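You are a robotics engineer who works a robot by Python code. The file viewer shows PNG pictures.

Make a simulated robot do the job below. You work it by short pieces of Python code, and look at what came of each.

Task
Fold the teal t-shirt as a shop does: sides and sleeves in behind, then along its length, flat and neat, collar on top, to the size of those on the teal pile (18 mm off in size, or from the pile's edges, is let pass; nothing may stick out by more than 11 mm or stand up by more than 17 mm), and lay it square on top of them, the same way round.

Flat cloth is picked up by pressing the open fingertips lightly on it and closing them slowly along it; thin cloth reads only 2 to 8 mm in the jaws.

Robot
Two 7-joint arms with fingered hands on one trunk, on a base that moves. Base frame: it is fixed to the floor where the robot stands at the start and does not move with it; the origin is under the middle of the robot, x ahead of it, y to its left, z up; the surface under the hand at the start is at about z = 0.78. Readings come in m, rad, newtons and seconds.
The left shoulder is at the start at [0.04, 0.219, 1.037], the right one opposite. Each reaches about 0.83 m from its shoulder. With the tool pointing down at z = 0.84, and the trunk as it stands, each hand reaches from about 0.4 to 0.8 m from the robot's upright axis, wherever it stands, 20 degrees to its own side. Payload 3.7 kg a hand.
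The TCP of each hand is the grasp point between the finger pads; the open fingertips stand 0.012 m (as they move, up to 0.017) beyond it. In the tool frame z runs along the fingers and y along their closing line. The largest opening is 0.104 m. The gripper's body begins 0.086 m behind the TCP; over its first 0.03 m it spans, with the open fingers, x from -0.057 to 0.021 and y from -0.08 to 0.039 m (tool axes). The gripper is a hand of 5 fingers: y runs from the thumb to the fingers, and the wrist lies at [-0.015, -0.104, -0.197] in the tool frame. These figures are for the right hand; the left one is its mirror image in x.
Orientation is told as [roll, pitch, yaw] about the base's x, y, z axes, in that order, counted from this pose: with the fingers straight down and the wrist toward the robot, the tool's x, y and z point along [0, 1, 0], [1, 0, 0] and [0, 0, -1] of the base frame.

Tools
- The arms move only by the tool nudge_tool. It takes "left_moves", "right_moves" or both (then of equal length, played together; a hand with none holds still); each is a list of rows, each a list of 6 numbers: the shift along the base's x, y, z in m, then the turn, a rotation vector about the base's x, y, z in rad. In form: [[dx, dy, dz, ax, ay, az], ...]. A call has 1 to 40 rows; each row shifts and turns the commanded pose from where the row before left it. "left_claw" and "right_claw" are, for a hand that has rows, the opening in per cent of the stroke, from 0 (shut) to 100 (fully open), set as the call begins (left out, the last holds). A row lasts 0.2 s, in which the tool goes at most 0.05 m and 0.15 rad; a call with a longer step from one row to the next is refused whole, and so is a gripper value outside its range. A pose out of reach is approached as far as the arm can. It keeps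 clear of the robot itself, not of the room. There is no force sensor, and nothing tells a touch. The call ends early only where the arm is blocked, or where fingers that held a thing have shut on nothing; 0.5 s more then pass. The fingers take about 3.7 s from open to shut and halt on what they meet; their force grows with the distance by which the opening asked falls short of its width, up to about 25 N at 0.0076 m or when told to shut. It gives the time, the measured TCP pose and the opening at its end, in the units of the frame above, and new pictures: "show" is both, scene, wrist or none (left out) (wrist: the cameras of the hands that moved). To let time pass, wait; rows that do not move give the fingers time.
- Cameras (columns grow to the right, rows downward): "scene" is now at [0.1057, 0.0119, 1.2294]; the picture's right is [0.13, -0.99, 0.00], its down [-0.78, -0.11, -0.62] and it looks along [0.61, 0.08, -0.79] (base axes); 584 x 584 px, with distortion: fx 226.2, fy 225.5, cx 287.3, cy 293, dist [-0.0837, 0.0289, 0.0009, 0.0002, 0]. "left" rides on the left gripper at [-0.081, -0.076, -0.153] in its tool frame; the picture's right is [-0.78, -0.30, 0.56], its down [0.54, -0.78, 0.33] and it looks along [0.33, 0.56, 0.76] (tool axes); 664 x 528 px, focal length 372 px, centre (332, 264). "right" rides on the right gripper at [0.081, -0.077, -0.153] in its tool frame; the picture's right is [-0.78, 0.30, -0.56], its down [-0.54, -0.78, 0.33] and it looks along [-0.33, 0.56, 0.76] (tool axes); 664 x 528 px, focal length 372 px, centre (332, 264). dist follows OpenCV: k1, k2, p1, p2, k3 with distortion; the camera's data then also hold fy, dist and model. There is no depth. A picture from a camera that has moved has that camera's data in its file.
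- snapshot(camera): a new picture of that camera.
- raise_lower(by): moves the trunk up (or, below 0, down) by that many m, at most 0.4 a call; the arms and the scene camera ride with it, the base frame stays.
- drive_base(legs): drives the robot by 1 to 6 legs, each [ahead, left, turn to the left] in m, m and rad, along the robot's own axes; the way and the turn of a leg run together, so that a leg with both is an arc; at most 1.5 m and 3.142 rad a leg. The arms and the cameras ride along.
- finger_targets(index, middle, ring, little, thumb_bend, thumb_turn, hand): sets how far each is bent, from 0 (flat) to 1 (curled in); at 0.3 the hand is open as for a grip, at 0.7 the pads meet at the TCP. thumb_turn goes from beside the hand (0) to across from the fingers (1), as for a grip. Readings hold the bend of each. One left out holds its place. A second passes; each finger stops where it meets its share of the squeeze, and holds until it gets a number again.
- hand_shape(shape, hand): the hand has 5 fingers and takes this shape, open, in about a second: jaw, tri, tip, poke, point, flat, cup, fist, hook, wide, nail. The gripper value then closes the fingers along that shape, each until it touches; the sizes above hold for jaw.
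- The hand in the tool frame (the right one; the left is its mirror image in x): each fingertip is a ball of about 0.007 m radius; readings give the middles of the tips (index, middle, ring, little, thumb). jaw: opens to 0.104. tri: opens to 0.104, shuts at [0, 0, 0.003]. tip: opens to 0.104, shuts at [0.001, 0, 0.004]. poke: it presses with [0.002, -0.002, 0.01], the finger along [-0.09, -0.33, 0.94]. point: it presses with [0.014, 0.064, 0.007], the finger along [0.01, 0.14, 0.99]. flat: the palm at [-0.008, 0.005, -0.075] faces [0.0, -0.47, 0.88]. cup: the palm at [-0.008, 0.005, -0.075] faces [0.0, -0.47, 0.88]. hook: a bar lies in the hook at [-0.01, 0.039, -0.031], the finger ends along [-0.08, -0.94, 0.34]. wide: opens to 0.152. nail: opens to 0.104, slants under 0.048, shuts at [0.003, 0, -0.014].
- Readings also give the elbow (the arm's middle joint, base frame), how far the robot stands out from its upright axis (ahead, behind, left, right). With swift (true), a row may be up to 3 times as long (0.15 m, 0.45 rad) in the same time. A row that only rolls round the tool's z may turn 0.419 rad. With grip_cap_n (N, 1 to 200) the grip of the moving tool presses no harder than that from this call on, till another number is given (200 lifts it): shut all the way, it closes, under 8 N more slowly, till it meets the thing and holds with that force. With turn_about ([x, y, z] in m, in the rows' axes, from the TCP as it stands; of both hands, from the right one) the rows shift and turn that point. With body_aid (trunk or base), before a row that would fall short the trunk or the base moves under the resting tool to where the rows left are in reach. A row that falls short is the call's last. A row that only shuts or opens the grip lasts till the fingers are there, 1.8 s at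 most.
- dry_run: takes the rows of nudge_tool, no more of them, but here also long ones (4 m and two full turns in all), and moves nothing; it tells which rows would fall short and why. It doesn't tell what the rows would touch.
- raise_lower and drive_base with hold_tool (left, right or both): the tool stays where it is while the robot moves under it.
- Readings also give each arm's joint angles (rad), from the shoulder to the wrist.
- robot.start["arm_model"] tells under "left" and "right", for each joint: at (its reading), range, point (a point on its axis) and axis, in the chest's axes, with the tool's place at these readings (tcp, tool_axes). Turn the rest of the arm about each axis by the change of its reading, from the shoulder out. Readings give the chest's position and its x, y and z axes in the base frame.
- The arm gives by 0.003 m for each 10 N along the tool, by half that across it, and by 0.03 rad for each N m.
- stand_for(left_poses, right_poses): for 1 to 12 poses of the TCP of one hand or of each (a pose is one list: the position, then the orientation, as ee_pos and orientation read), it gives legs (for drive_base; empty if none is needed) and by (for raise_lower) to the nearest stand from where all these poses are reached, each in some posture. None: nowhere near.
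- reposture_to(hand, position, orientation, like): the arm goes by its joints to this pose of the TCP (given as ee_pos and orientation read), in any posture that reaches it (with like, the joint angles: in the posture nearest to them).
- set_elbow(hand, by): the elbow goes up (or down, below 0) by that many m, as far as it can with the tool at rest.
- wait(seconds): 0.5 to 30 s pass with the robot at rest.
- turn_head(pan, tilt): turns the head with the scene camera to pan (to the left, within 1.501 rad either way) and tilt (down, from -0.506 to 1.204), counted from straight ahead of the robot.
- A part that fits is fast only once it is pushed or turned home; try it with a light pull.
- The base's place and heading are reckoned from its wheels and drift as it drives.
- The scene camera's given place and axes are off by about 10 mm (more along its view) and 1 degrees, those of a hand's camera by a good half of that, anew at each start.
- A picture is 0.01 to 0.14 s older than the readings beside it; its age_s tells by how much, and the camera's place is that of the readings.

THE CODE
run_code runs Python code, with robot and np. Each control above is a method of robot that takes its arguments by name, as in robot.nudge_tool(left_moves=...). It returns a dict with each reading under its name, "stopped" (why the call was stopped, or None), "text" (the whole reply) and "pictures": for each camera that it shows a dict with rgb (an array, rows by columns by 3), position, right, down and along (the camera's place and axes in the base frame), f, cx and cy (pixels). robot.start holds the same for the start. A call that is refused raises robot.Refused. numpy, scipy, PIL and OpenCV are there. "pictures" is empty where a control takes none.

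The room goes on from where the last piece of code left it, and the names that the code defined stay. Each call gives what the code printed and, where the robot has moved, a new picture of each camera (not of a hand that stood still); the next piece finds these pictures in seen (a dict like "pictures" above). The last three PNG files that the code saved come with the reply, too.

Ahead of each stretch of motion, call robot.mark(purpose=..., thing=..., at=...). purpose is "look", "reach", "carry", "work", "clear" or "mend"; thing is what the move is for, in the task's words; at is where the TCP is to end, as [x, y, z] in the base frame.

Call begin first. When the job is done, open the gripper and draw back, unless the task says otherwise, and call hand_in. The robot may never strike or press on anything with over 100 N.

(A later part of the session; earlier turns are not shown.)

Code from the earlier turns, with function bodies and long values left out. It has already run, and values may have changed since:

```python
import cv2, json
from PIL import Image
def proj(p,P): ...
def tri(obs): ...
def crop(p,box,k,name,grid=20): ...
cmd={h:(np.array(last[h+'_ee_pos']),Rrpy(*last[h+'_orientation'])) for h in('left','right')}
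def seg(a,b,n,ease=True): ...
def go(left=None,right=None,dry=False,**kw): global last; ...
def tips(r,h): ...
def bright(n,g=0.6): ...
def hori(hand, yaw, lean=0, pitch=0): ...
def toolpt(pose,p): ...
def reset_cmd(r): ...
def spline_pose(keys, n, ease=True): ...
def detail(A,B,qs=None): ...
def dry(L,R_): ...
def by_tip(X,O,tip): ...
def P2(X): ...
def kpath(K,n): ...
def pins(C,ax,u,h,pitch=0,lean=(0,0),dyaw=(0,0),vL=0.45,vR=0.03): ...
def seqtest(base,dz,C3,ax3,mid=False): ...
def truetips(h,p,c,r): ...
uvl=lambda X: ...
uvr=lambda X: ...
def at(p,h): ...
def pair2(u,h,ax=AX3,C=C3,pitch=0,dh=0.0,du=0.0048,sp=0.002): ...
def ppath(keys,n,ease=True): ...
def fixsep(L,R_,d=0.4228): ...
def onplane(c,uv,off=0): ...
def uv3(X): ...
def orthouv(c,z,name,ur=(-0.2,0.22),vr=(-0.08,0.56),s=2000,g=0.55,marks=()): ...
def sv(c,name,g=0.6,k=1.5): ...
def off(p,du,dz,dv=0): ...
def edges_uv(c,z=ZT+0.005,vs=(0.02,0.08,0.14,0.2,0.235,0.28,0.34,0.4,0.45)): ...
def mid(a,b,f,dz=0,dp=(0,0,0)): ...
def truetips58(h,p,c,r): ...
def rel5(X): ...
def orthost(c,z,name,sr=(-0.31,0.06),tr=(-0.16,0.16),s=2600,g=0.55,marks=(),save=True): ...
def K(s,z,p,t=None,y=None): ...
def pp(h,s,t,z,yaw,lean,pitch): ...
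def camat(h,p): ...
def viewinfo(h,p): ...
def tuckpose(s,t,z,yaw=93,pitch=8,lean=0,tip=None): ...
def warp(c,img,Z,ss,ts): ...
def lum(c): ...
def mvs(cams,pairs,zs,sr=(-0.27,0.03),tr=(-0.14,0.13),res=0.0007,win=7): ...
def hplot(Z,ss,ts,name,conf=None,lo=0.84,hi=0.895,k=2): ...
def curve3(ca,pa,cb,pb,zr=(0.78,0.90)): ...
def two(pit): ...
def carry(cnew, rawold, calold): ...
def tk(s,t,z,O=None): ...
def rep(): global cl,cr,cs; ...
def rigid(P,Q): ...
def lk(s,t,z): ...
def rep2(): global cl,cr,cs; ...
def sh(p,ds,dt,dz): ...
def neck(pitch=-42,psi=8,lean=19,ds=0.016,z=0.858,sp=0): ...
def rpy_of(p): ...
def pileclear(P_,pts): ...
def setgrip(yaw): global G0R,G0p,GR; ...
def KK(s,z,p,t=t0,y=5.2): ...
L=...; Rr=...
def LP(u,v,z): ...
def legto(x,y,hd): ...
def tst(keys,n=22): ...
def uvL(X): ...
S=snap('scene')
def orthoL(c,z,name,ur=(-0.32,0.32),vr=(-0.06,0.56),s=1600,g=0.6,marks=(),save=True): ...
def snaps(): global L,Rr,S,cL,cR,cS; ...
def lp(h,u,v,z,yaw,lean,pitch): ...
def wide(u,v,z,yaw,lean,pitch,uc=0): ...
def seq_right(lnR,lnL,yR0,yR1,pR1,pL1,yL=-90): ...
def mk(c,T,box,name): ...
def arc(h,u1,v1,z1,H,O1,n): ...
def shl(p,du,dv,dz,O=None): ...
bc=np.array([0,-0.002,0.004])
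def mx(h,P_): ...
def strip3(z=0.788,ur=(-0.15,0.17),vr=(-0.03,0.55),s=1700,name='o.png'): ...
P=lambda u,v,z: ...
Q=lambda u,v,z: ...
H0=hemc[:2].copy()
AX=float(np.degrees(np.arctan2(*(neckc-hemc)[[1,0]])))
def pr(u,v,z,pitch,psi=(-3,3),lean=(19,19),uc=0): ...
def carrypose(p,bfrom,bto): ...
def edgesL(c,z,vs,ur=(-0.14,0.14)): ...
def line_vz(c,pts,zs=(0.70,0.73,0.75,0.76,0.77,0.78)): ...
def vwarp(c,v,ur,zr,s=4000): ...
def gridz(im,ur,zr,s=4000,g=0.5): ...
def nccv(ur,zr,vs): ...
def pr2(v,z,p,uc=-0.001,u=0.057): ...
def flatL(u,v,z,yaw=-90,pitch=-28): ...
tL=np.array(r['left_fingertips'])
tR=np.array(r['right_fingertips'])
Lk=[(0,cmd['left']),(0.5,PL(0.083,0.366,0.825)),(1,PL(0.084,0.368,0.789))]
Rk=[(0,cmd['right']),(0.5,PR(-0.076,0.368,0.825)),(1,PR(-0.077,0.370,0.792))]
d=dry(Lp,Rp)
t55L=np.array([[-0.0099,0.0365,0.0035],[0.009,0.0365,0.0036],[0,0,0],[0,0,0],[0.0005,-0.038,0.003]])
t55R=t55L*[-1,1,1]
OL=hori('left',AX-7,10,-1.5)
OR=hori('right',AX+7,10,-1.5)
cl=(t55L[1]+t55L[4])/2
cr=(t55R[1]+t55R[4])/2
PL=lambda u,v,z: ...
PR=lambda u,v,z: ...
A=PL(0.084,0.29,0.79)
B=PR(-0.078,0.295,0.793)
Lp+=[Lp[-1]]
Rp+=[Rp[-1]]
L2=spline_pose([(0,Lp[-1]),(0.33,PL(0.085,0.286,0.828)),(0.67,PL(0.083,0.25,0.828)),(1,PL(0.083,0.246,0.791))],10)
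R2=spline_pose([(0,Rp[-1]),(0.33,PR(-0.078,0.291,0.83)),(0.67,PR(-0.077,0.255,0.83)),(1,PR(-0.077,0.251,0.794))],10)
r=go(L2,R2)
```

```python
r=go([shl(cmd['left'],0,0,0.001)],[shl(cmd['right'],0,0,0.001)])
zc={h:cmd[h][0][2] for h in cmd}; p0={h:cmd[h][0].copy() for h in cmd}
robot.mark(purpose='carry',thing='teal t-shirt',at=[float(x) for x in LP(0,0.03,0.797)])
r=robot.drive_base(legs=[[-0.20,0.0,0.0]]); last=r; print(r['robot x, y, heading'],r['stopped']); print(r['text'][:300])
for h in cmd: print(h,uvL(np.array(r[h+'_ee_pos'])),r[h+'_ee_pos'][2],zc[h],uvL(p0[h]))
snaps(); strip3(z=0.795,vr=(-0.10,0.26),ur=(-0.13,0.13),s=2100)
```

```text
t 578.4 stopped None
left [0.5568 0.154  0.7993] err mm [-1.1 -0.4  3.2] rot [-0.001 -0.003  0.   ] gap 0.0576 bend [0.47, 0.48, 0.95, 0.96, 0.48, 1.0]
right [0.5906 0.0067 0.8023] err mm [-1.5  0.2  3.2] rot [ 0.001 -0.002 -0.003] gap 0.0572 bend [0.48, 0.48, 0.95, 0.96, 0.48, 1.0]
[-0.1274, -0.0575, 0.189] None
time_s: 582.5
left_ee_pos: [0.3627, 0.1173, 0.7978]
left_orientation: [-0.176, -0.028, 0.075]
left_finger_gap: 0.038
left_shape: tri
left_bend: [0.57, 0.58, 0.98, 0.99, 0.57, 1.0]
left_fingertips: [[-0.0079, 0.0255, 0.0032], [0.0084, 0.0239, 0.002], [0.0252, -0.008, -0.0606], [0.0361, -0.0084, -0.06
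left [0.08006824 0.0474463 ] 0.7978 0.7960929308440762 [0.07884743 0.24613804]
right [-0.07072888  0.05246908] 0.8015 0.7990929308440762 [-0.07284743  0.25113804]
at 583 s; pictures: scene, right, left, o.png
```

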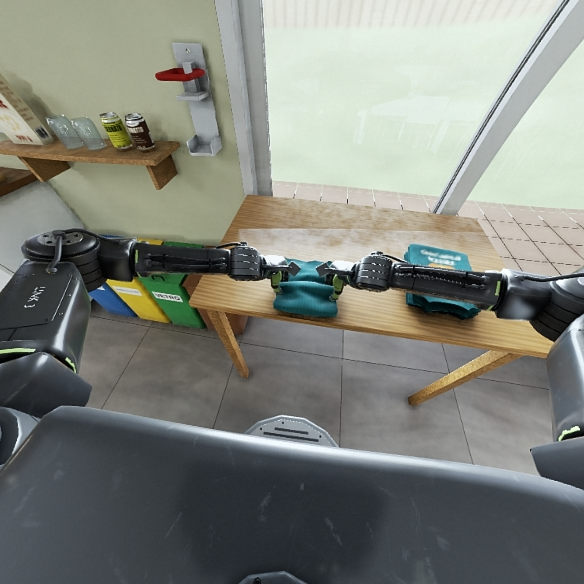

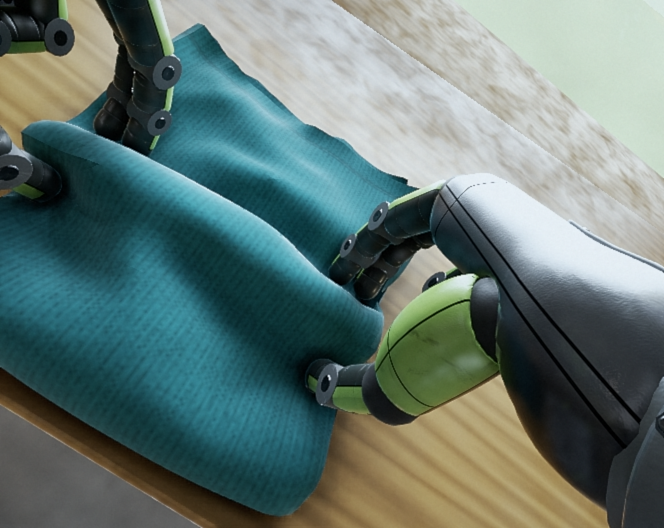

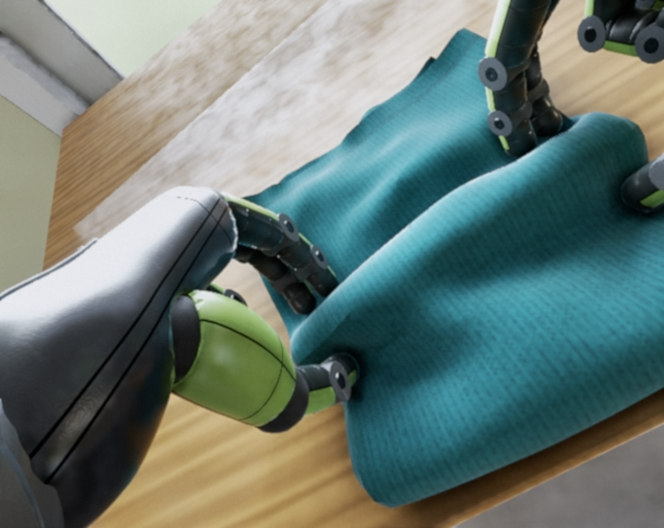

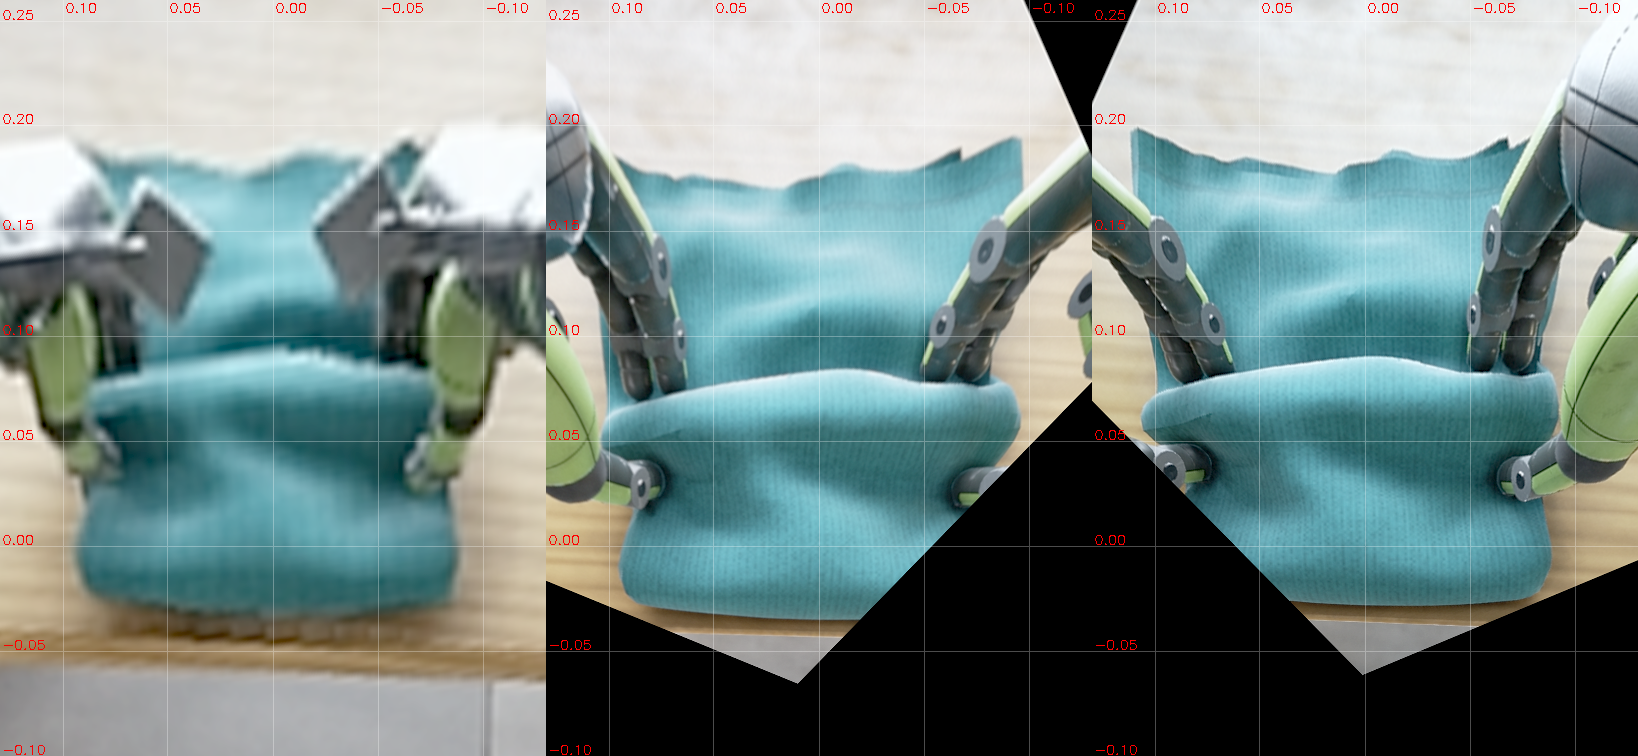

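```python
print(r['text'][-700:])
reset_cmd(r)
for h in cmd: cmd[h]=(np.r_[cmd[h][0][:2],zc[h]],cmd[h][1])
robot.mark(purpose='mend',thing='teal t-shirt',at=[float(x) for x in LP(0,0.045,0.797)])
A=shl(cmd['left'],0,-0.008,0); B=shl(cmd['right'],0,-0.008,0)
r=go(seg(cmd['left'],A,5),seg(cmd['right'],B,5),left_claw=58,right_claw=58)
snaps(); strip3(z=0.795,vr=(-0.10,0.26),ur=(-0.13,0.13),s=2100)
```

```text
97, 0.8015]
right_orientation: [0.174, -0.026, 0.318]
right_finger_gap: 0.0424
right_shape: tri
right_bend: [0.55, 0.55, 0.96, 0.97, 0.53, 1.0]
right_fingertips: [[0.0091, 0.026, 0.0043], [-0.0088, 0.0271, 0.0028], [-0.0254, -0.0068, -0.057], [-0.0362, -0.0079, -0.0621], [0.001, -0.0304, 0.0038]]
right_joint angles: [1.415, 0.641, -1.787, 1.815, 0.71, -0.929, 1.452]
right_elbow: [0.2411, -0.385, 1.073]
trunk travel left (down, up): [-0.356, 0.116]
robot x, y, heading: [-0.1274, -0.0575, 0.189]
stands out: [0.59, 0.37, 0.46, 0.46]
chest position: [-0.1286, -0.0575, 1.1179]
chest axes: [[0.9813, 0.1925, -0.0018], [-0.1925, 0.9813, -0.0001], [0.0018, 0.0004, 1.0]]
head pan, tilt: [0.134, 0.902]
t 584.3 stopped None
left [0.3553 0.1163 0.7988] err mm [-0.9 -0.1  2.7] rot [0.002 0.    0.002] gap 0.0568 bend [0.47, 0.46, 0.96, 0.97, 0.5, 1.0]
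right [ 0.3893 -0.0315  0.8023] err mm [-0.9 -0.9  3.2] rot [-0.    -0.002 -0.002] gap 0.0616 bend [0.46, 0.45, 0.95, 0.96, 0.47, 1.0]
at 585 s; pictures: scene, right, left, o.png
```

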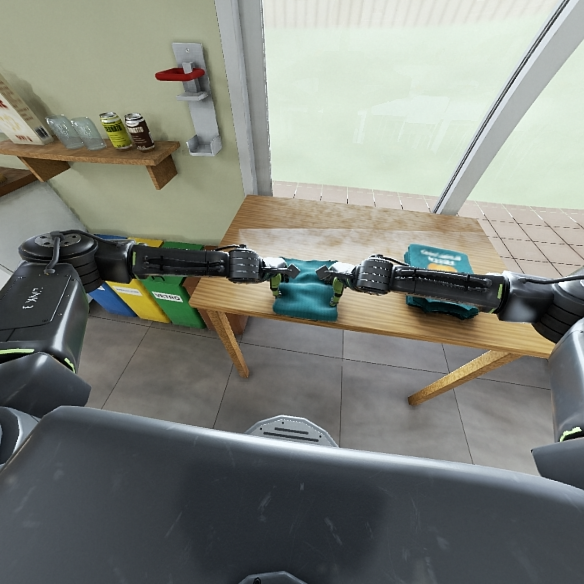

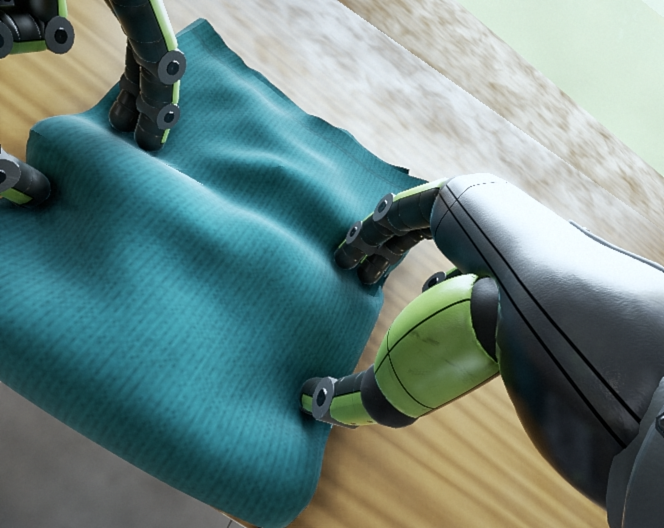

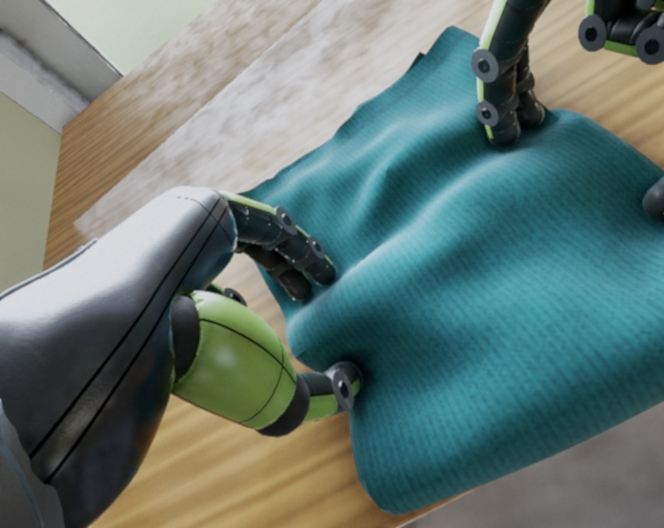

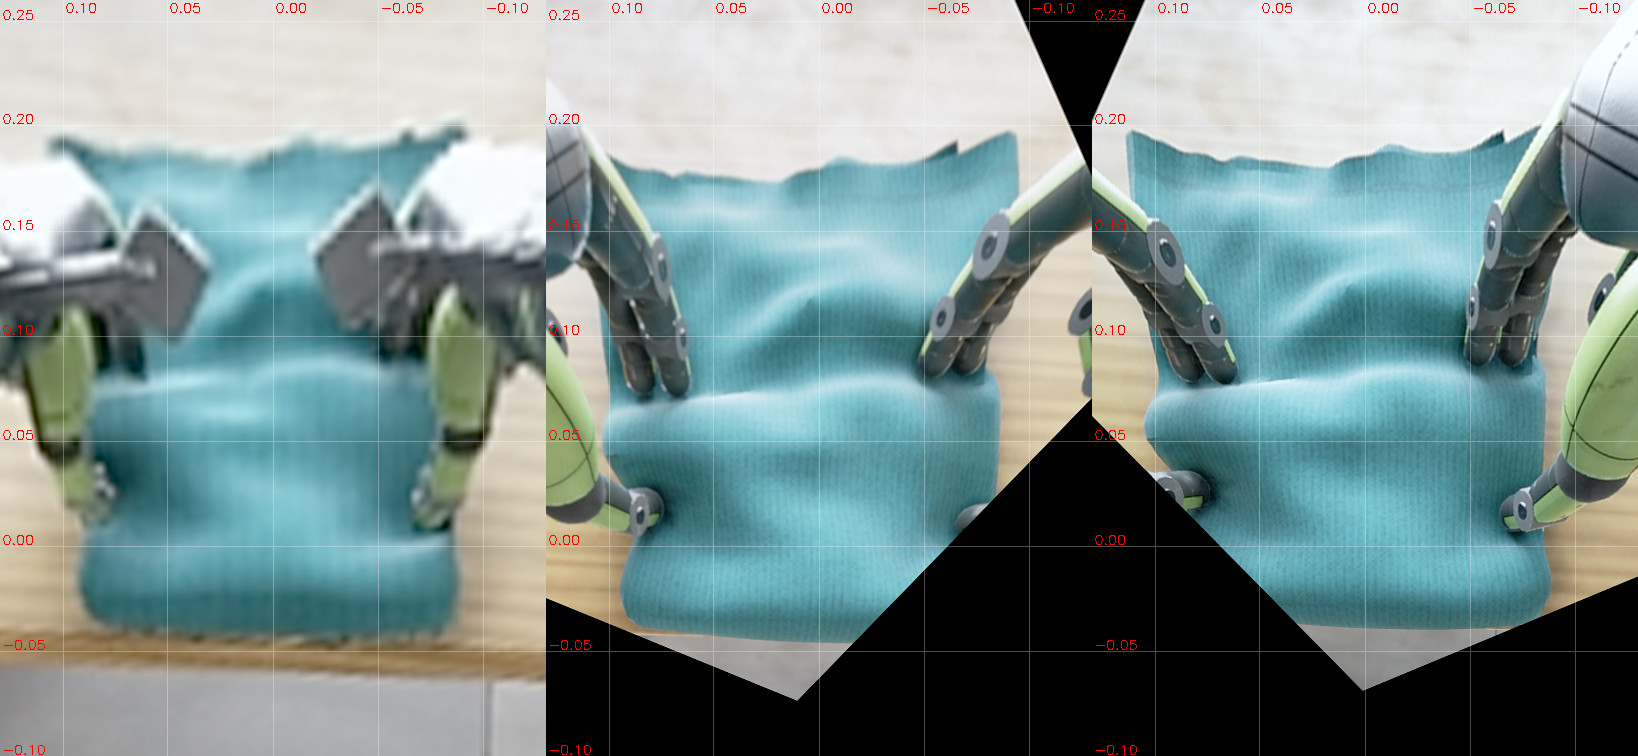

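```python
A=shl(cmd['left'],0,-0.005,0); B=shl(cmd['right'],0,-0.003,0)
r=go(seg(cmd['left'],A,4),seg(cmd['right'],B,4),left_claw=69,right_claw=64)
snaps(); strip3(z=0.795,vr=(-0.10,0.26),ur=(-0.13,0.13),s=2100)
tL=np.array(r['left_fingertips']); tR=np.array(r['right_fingertips']); print(uvL(tips(r,'left')[4]),uvL(tips(r,'right')[4]))
```

```text
t 586.1 stopped None
left [0.3504 0.1152 0.7983] err mm [-0.8 -0.2  2.2] rot [0.002 0.    0.002] gap 0.072 bend [0.4, 0.44, 0.95, 0.96, 0.42, 0.99]
right [ 0.3861 -0.032   0.802 ] err mm [-1.1 -0.8  2.9] rot [-0.001 -0.    -0.002] gap 0.0676 bend [0.43, 0.44, 0.95, 0.96, 0.44, 0.99]
[ 0.08561073 -0.00698923] [-0.0760734  -0.00119186]
at 587 s; pictures: scene, right, left, o.png
```

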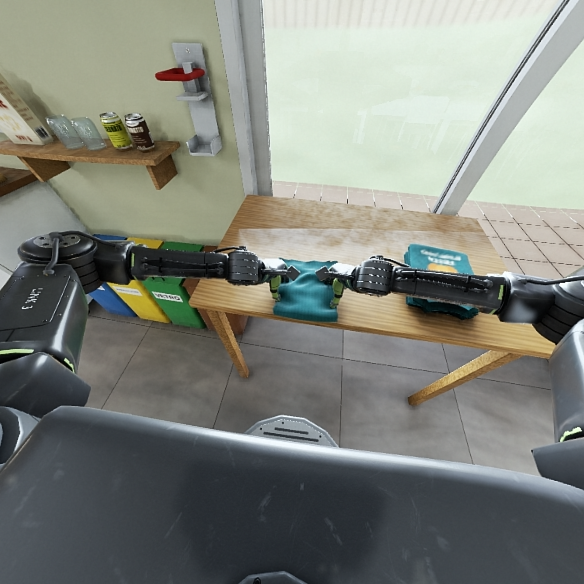

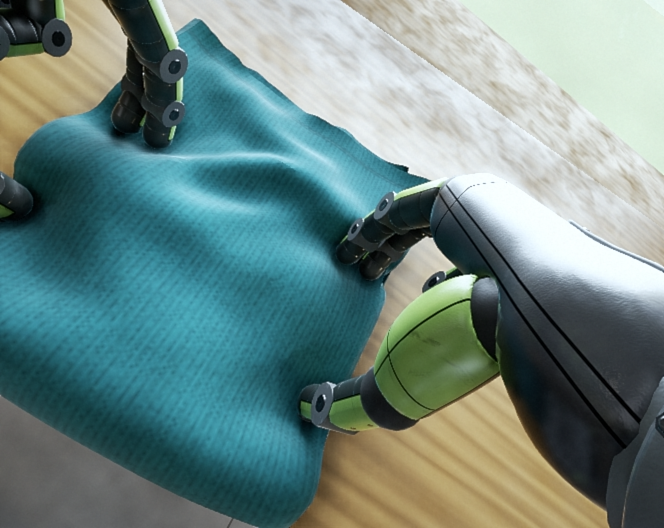

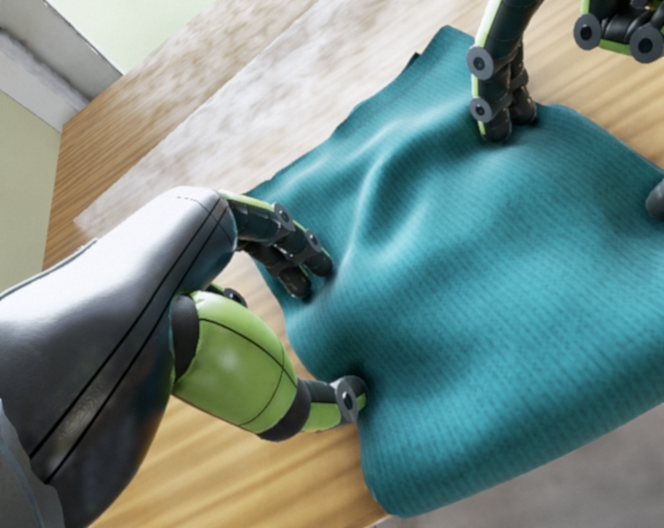

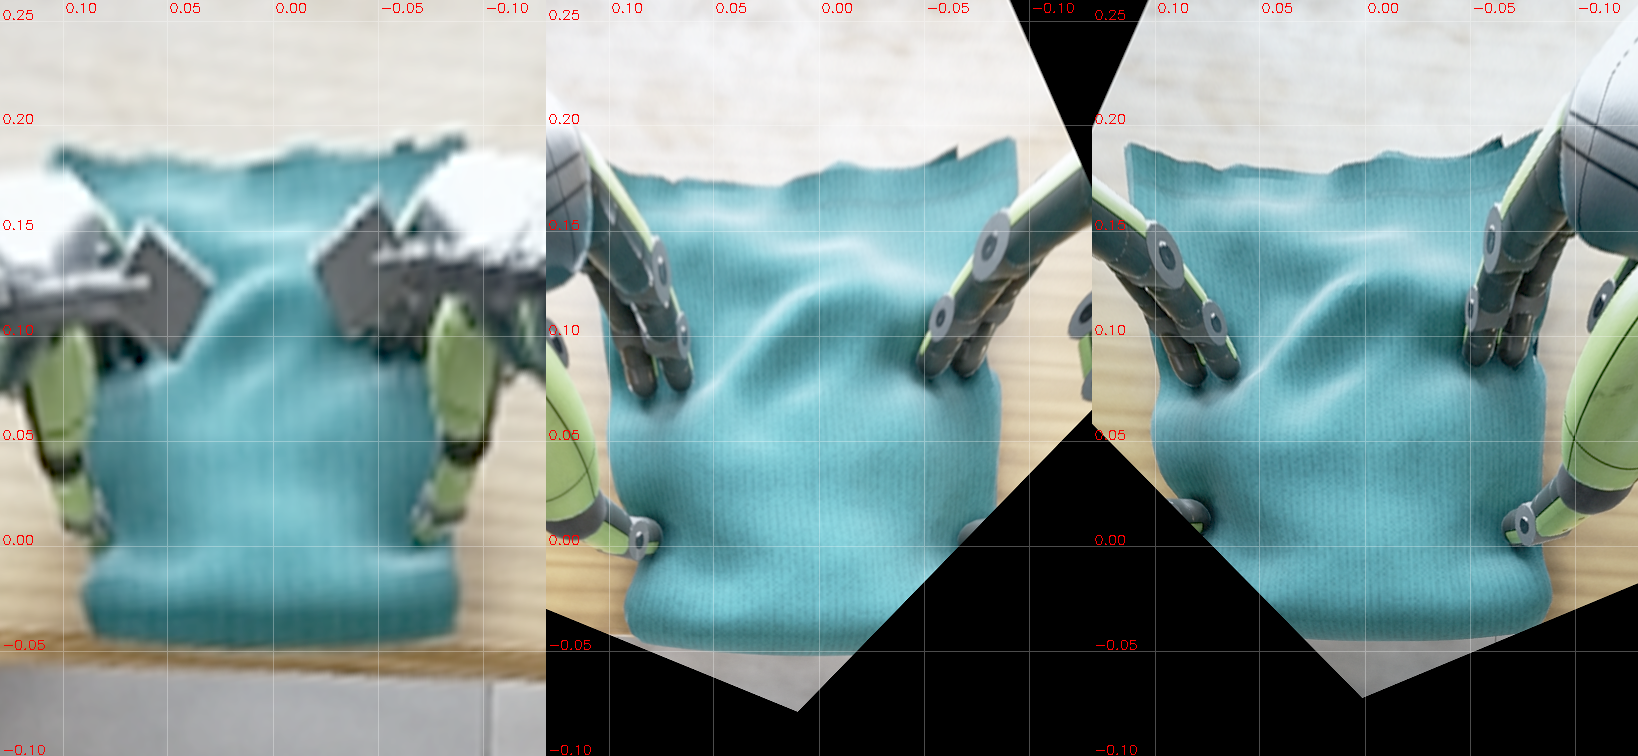

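```python
snaps()
strip3(z=0.795,ur=(-0.15,0.15),vr=(-0.10,0.24),s=1800)
Image.fromarray(S['rgb']).resize((1168,1168),Image.BICUBIC).save('s.png')
Image.fromarray(np.hstack([L['rgb'],Rr['rgb']])).save('w.png')
print(last['text'])
for h in cmd: print(h, cmd[h][0], [np.round(uvL(t),3).tolist()+[round(t[2],3)] for t in tips(last,h)])
```

```text
time_s: 586.1
left_ee_pos: [0.3504, 0.1152, 0.7983]
left_orientation: [-0.174, -0.028, 0.077]
left_finger_gap: 0.072
left_shape: tri
left_bend: [0.4, 0.44, 0.95, 0.96, 0.42, 0.99]
left_fingertips: [[-0.0089, 0.0452, 0.0041], [0.0088, 0.041, 0.0039], [0.0247, -0.0066, -0.0565], [0.0368, -0.0074, -0.0618], [0.0009, -0.0424, 0.0034]]
left_joint angles: [1.41, 0.668, -1.805, 1.885, 0.661, -0.955, 1.508]
left_elbow: [0.083, 0.392, 1.0719]
right_ee_pos: [0.3861, -0.032, 0.802]
right_orientation: [0.173, -0.026, 0.316]
right_finger_gap: 0.0676
right_shape: tri
right_bend: [0.43, 0.44, 0.95, 0.96, 0.44, 0.99]
right_fingertips: [[0.0093, 0.042, 0.0041], [-0.0089, 0.0415, 0.0039], [-0.025, -0.0067, -0.0562], [-0.0374, -0.0074, -0.0624], [-0.0003, -0.0432, 0.0024]]
right_joint angles: [1.408, 0.654, -1.784, 1.859, 0.688, -0.955, 1.475]
right_elbow: [0.239, -0.3902, 1.072]
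left joints allow a turn about the tool's z of: [0.698, -2.269]
right joints allow a turn about the tool's z of: [2.269, -0.698]
trunk travel left (down, up): [-0.356, 0.116]
robot x, y, heading: [-0.1276, -0.0575, 0.189]
stands out: [0.58, 0.37, 0.47, 0.46]
chest position: [-0.1287, -0.0575, 1.1179]
chest axes: [[0.9813, 0.1926, -0.0019], [-0.1926, 0.9813, -0.0001], [0.0018, 0.0004, 1.0]]
head pan, tilt: [0.134, 0.902]
left [0.35124387 0.11539379 0.79609293] [[0.066, 0.079, np.float64(0.797)], [0.084, 0.077, np.float64(0.794)], [0.115, 0.031, np.float64(0.849)], [0.128, 0.032, np.float64(0.853)], [0.086, -0.007, np.float64(0.794)]]
right [ 0.38720635 -0.03122064  0.79909293] [[-0.056, 0.082, np.float64(0.801)], [-0.074, 0.084, np.float64(0.798)], [-0.106, 0.038, np.float64(0.853)], [-0.119, 0.039, np.float64(0.857)], [-0.076, -0.001, np.float64(0.798)]]
at 588 s; pictures: o.png, s.png, w.png
```

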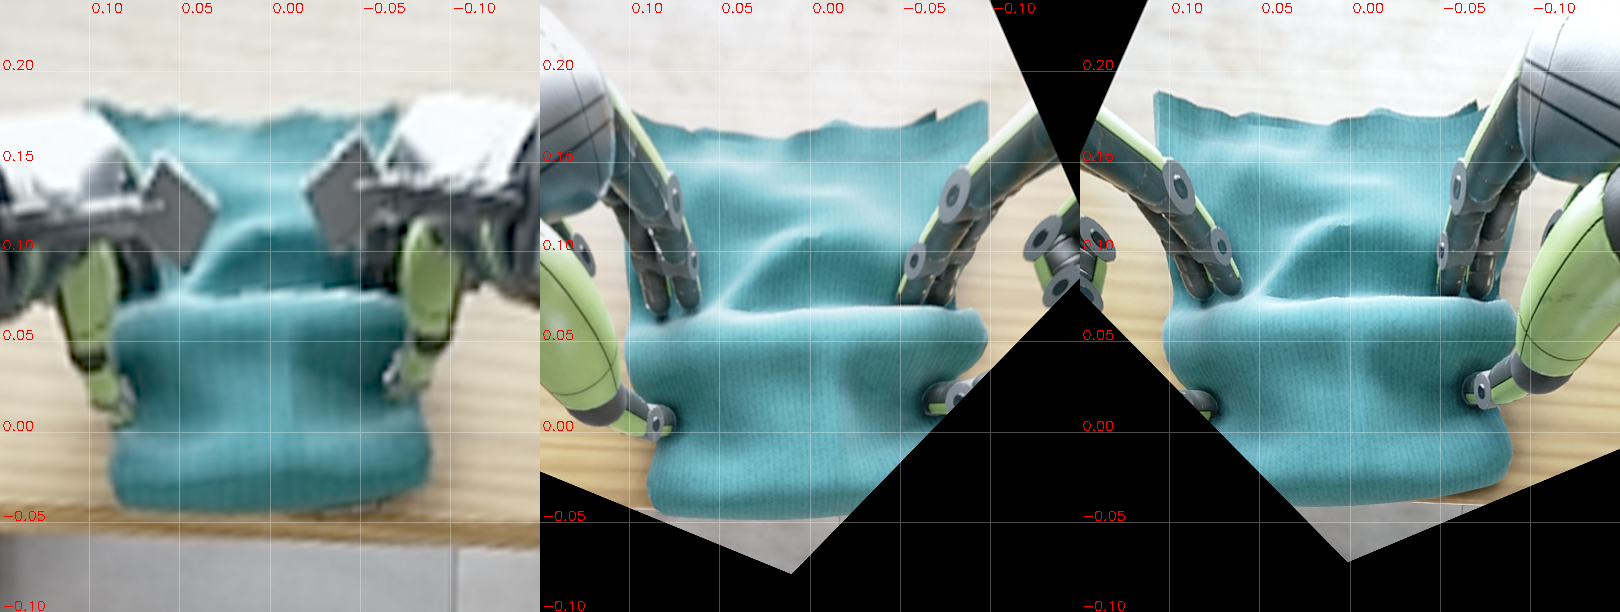

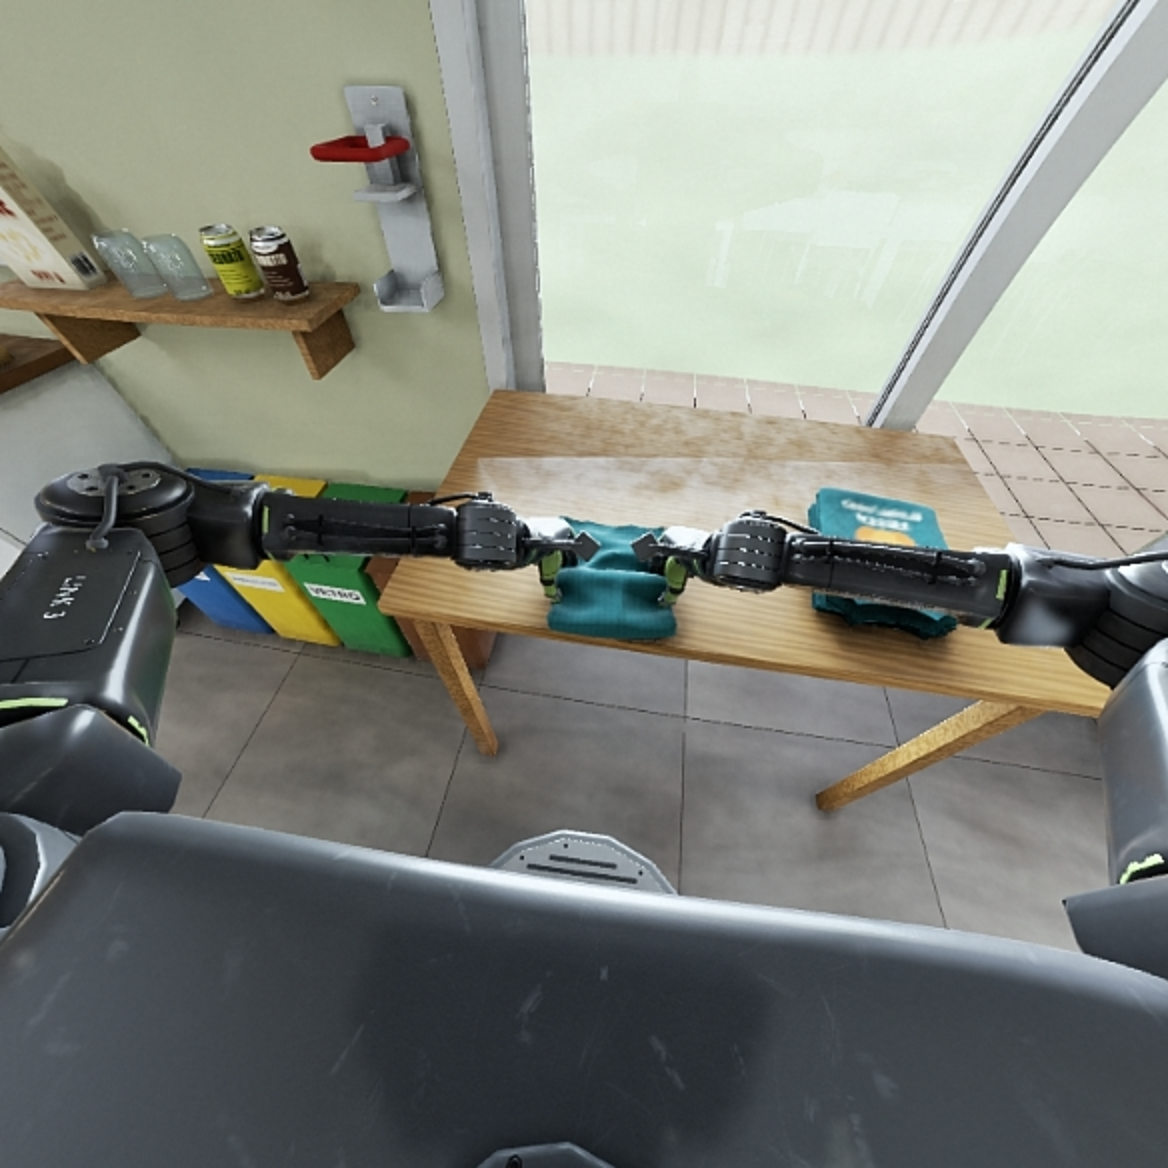

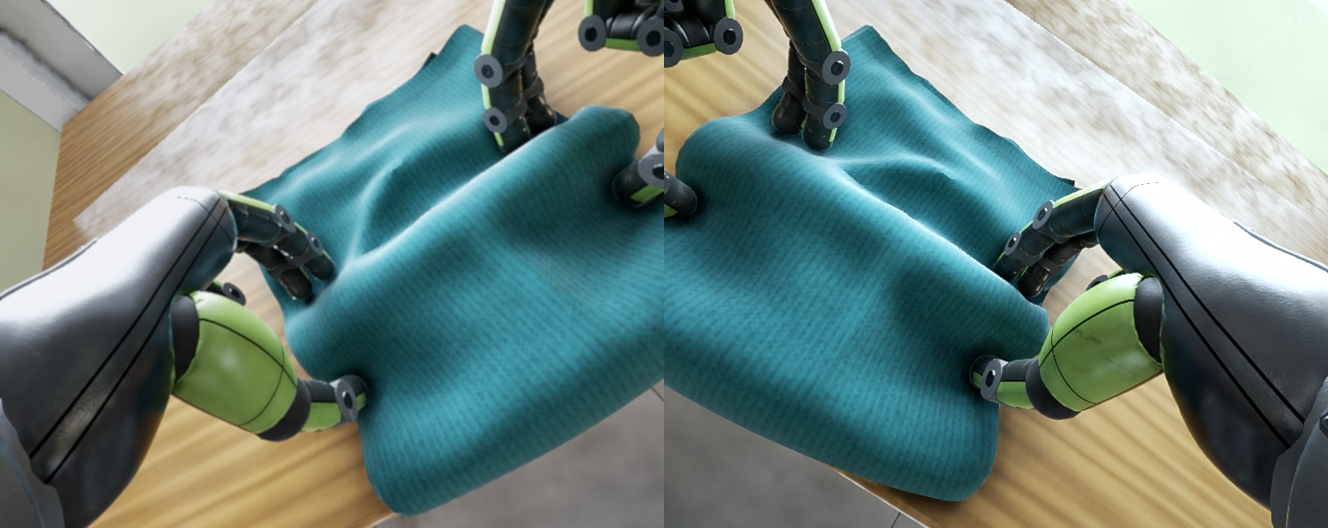

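```python
def lum_(c):
    return cv2.cvtColor(np.ascontiguousarray(c['rgb']),cv2.COLOR_RGB2GRAY).astype(np.float32)
def mvsL(cams,zs,ur=(-0.12,0.13),vr=(-0.07,0.21),res=0.0007,win=7):
    us=np.arange(ur[1],ur[0],-res); vs=np.arange(vr[1],vr[0],-res); Vv,Uu=np.meshgrid(vs,us,indexing='ij'); a=np.radians(AX)
    I=[np.log(lum_(c)+8) for c in cams]; vol=[]
    for z in zs:
        P=np.stack([H0[0]+Vv*np.cos(a)-Uu*np.sin(a),H0[1]+Vv*np.sin(a)+Uu*np.cos(a),np.full_like(Uu,z)],-1); W=[]
        for c,i in zip(cams,I):
            q=proj(c,P).astype(np.float32); H_,W_=i.shape; ok=(q[...,0]>1)&(q[...,0]<W_-2)&(q[...,1]>1)&(q[...,1]<H_-2)
            w=cv2.remap(i,q[...,0],q[...,1],cv2.INTER_CUBIC); w=cv2.GaussianBlur(w,(0,0),0.9)-cv2.GaussianBlur(w,(0,0),6.0)
            w=w/np.sqrt(cv2.GaussianBlur(w*w,(0,0),6)+1e-6); W.append(w*ok)
        vol.append(cv2.GaussianBlur(W[0]*W[1],(0,0),win))
    return np.array(vol),us,vs
def hplotL(vol,zs,us,vs,name,k=2,lo=0.78,hi=0.84):
    Z=np.array(zs)[vol.argmax(0)]; conf=vol.max(0)
    im=cv2.applyColorMap(np.clip((Z-lo)/(hi-lo)*255,0,255).astype(np.uint8),cv2.COLORMAP_TURBO)[...,::-1].copy()
    im=(im*np.clip(conf*1.6,0.15,1)[...,None]).astype(np.uint8); im=cv2.resize(im,None,fx=k,fy=k,interpolation=cv2.INTER_NEAREST)
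    for v in np.arange(np.ceil(vs[-1]/0.02)*0.02,vs[0],0.02):
        i=np.argmin(abs(vs-v)); cv2.putText(im,'%.2f'%v,(0,i*k+4),0,0.4,(255,255,0),1)
        for u in np.arange(-0.1,0.11,0.02):
            j=np.argmin(abs(us-u)); cv2.putText(im,'%d'%round((Z[i,j]-0.78)*1000),(j*k-8,i*k+4),0,0.42,(255,255,255),1)
    for u in np.arange(-0.1,0.11,0.04): cv2.putText(im,'%.2f'%u,(np.argmin(abs(us-u))*k-14,10),0,0.4,(255,255,0),1)
    Image.fromarray(im).save(name); return Z
zs=np.arange(0.775,0.85,0.001)
vol,us,vs=mvsL([cL,cR],zs)
Z=hplotL(vol,zs,us,vs,'h.png')
```

```text
at 588 s; pictures: h.png
```

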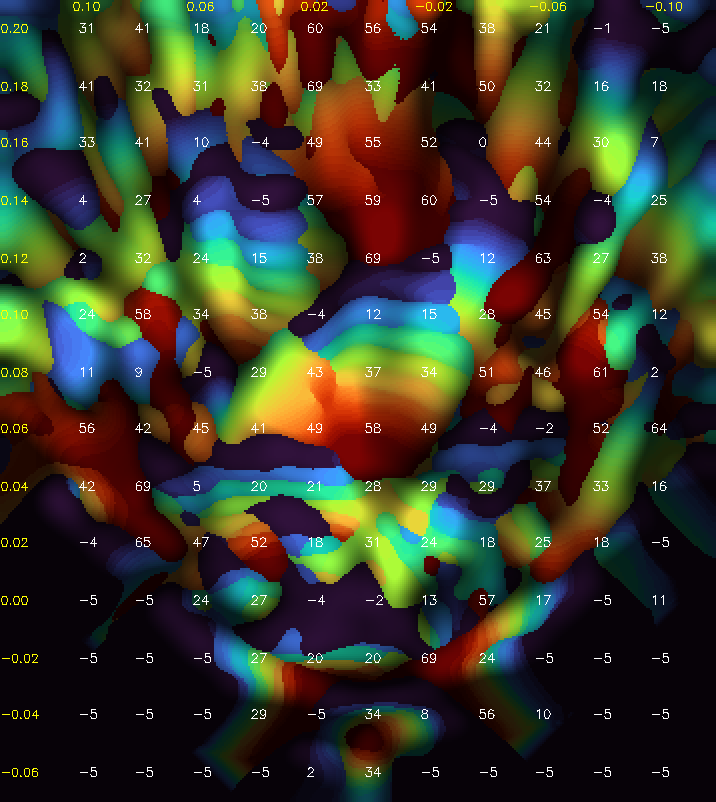

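```python
robot.mark(purpose='work',thing='teal t-shirt',at=LP(0.0,0.012,0.80).tolist())
A=shl(cmd['left'],0,-0.006,0); B=shl(cmd['right'],0,-0.008,0)
Lp=seg(cmd['left'],A,3,ease=False)+[A]; Rp=seg(cmd['right'],B,3,ease=False)+[B]
r=go(Lp,Rp,left_claw=81,right_claw=80)
snaps()
strip3(z=0.795,ur=(-0.15,0.15),vr=(-0.10,0.24),s=1800)
for h in cmd: print(h, [np.round(uvL(t),3).tolist()+[round(float(t[2]),3)] for t in tips(last,h)[[0,1,4]]])
```

```text
t 589.4 stopped None
left [0.3436 0.1139 0.7987] err mm [-1.8 -0.3  2.6] rot [-0.     0.002 -0.   ] gap 0.0848 bend [0.38, 0.39, 0.96, 0.97, 0.37, 0.98]
right [ 0.378  -0.0336  0.8018] err mm [-1.4 -0.8  2.7] rot [-0.001 -0.    -0.002] gap 0.0852 bend [0.38, 0.37, 0.96, 0.97, 0.37, 0.98]
left [[0.065, 0.074, 0.796], [0.083, 0.076, 0.794], [0.085, -0.016, 0.793]]
right [[-0.055, 0.08, 0.8], [-0.072, 0.084, 0.798], [-0.075, -0.014, 0.797]]
at 590 s; pictures: scene, right, left, o.png
```

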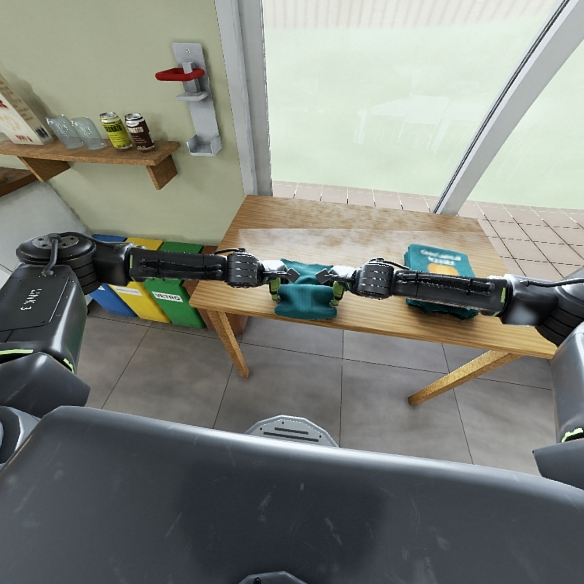

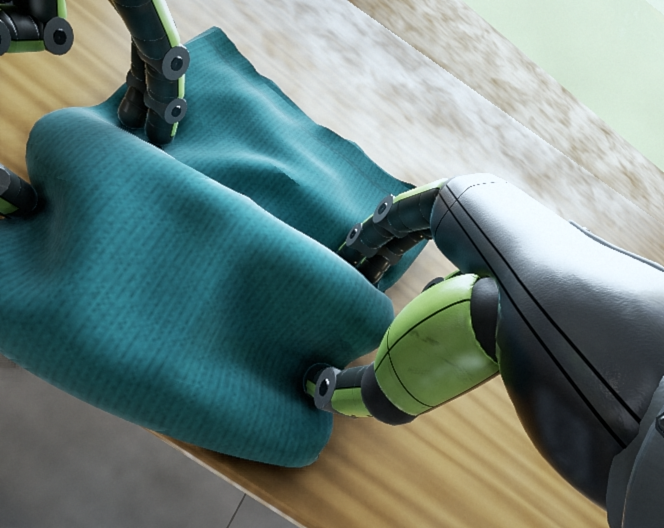

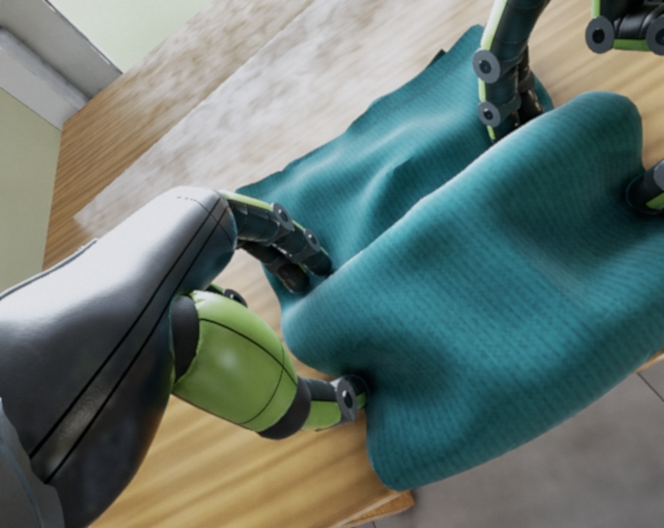

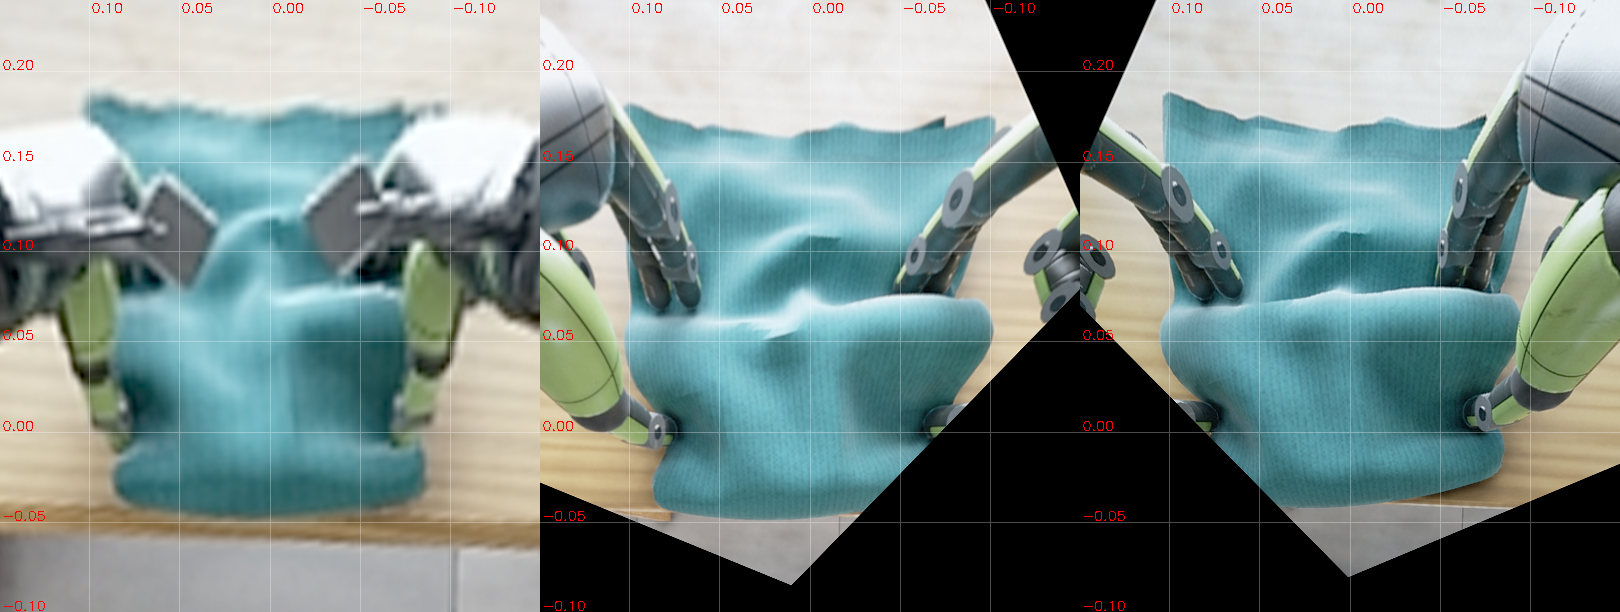

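```python
robot.mark(purpose='clear',thing='teal t-shirt',at=LP(0.0,0.03,0.86).tolist())
A=shl(cmd['left'],0,0,0.06); B=shl(cmd['right'],0,0,0.06)
r=go(seg(cmd['left'],A,5),seg(cmd['right'],B,5))
snaps()
strip3(z=0.795,ur=(-0.15,0.15),vr=(-0.10,0.24),s=1800)
```

```text
t 591.8 stopped None
left [0.3432 0.1135 0.8577] err mm [-2.2 -0.7  1.6] rot [-0.     0.002 -0.   ] gap 0.0852 bend [0.37, 0.38, 0.95, 0.96, 0.37, 0.99]
right [ 0.3775 -0.0338  0.8616] err mm [-1.9 -1.   2.5] rot [-0.001 -0.    -0.002] gap 0.0844 bend [0.38, 0.38, 0.95, 0.96, 0.37, 0.99]
at 592 s; pictures: scene, right, left, o.png
```

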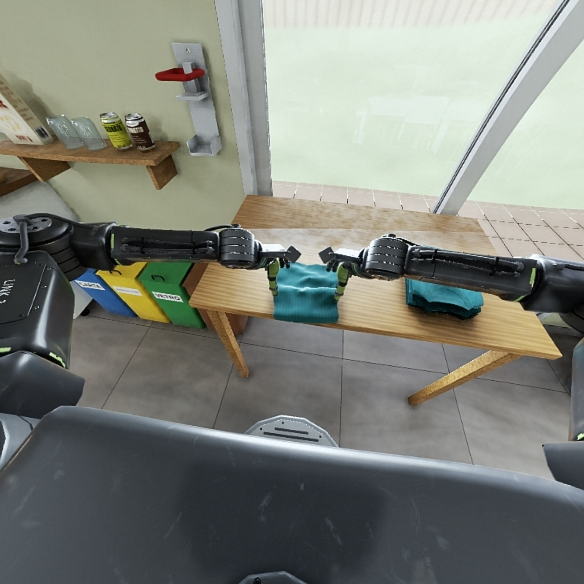

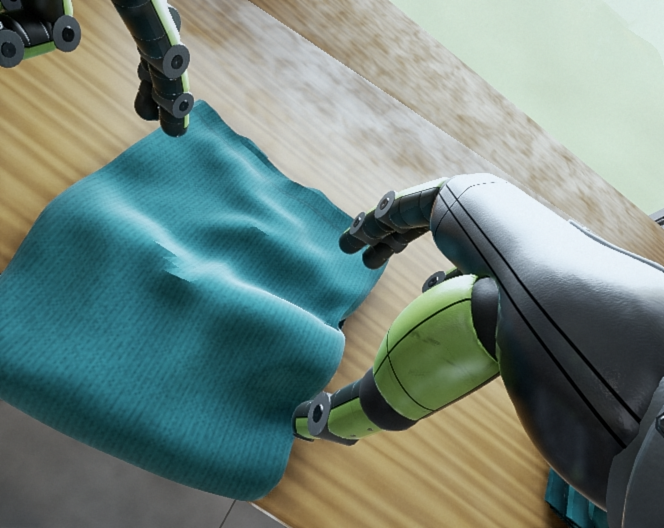

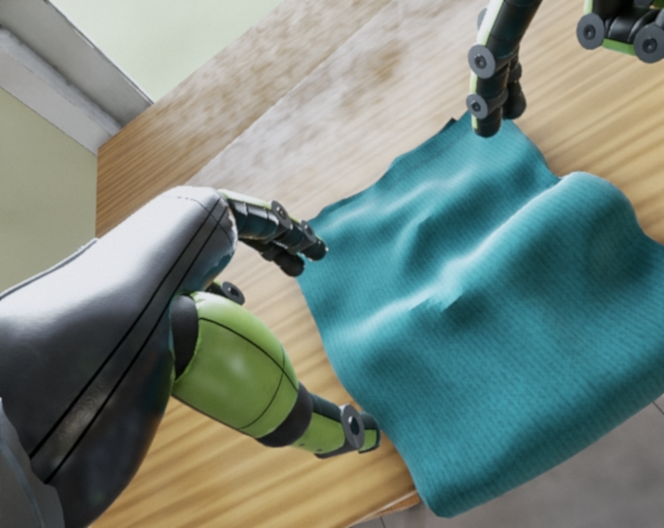

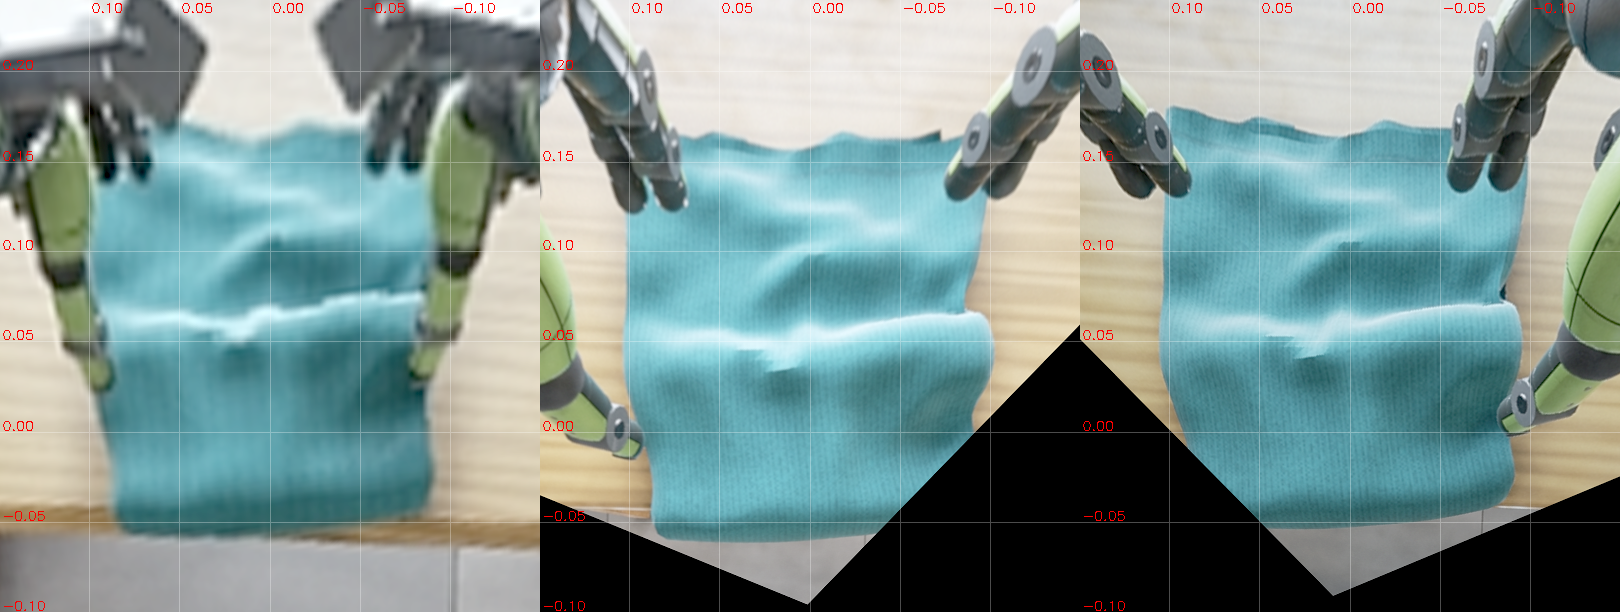

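```python
crop(Rr,(120,170,400,430),4,'a.png'); bright('a.png',0.6)
crop(L,(380,130,664,380),4,'b.png'); bright('b.png',0.6)
crop(S,(255,245,365,335),9,'c.png',grid=10); bright('c.png',0.6)
```

```text
at 592 s; pictures: a.png, b.png, c.png
```

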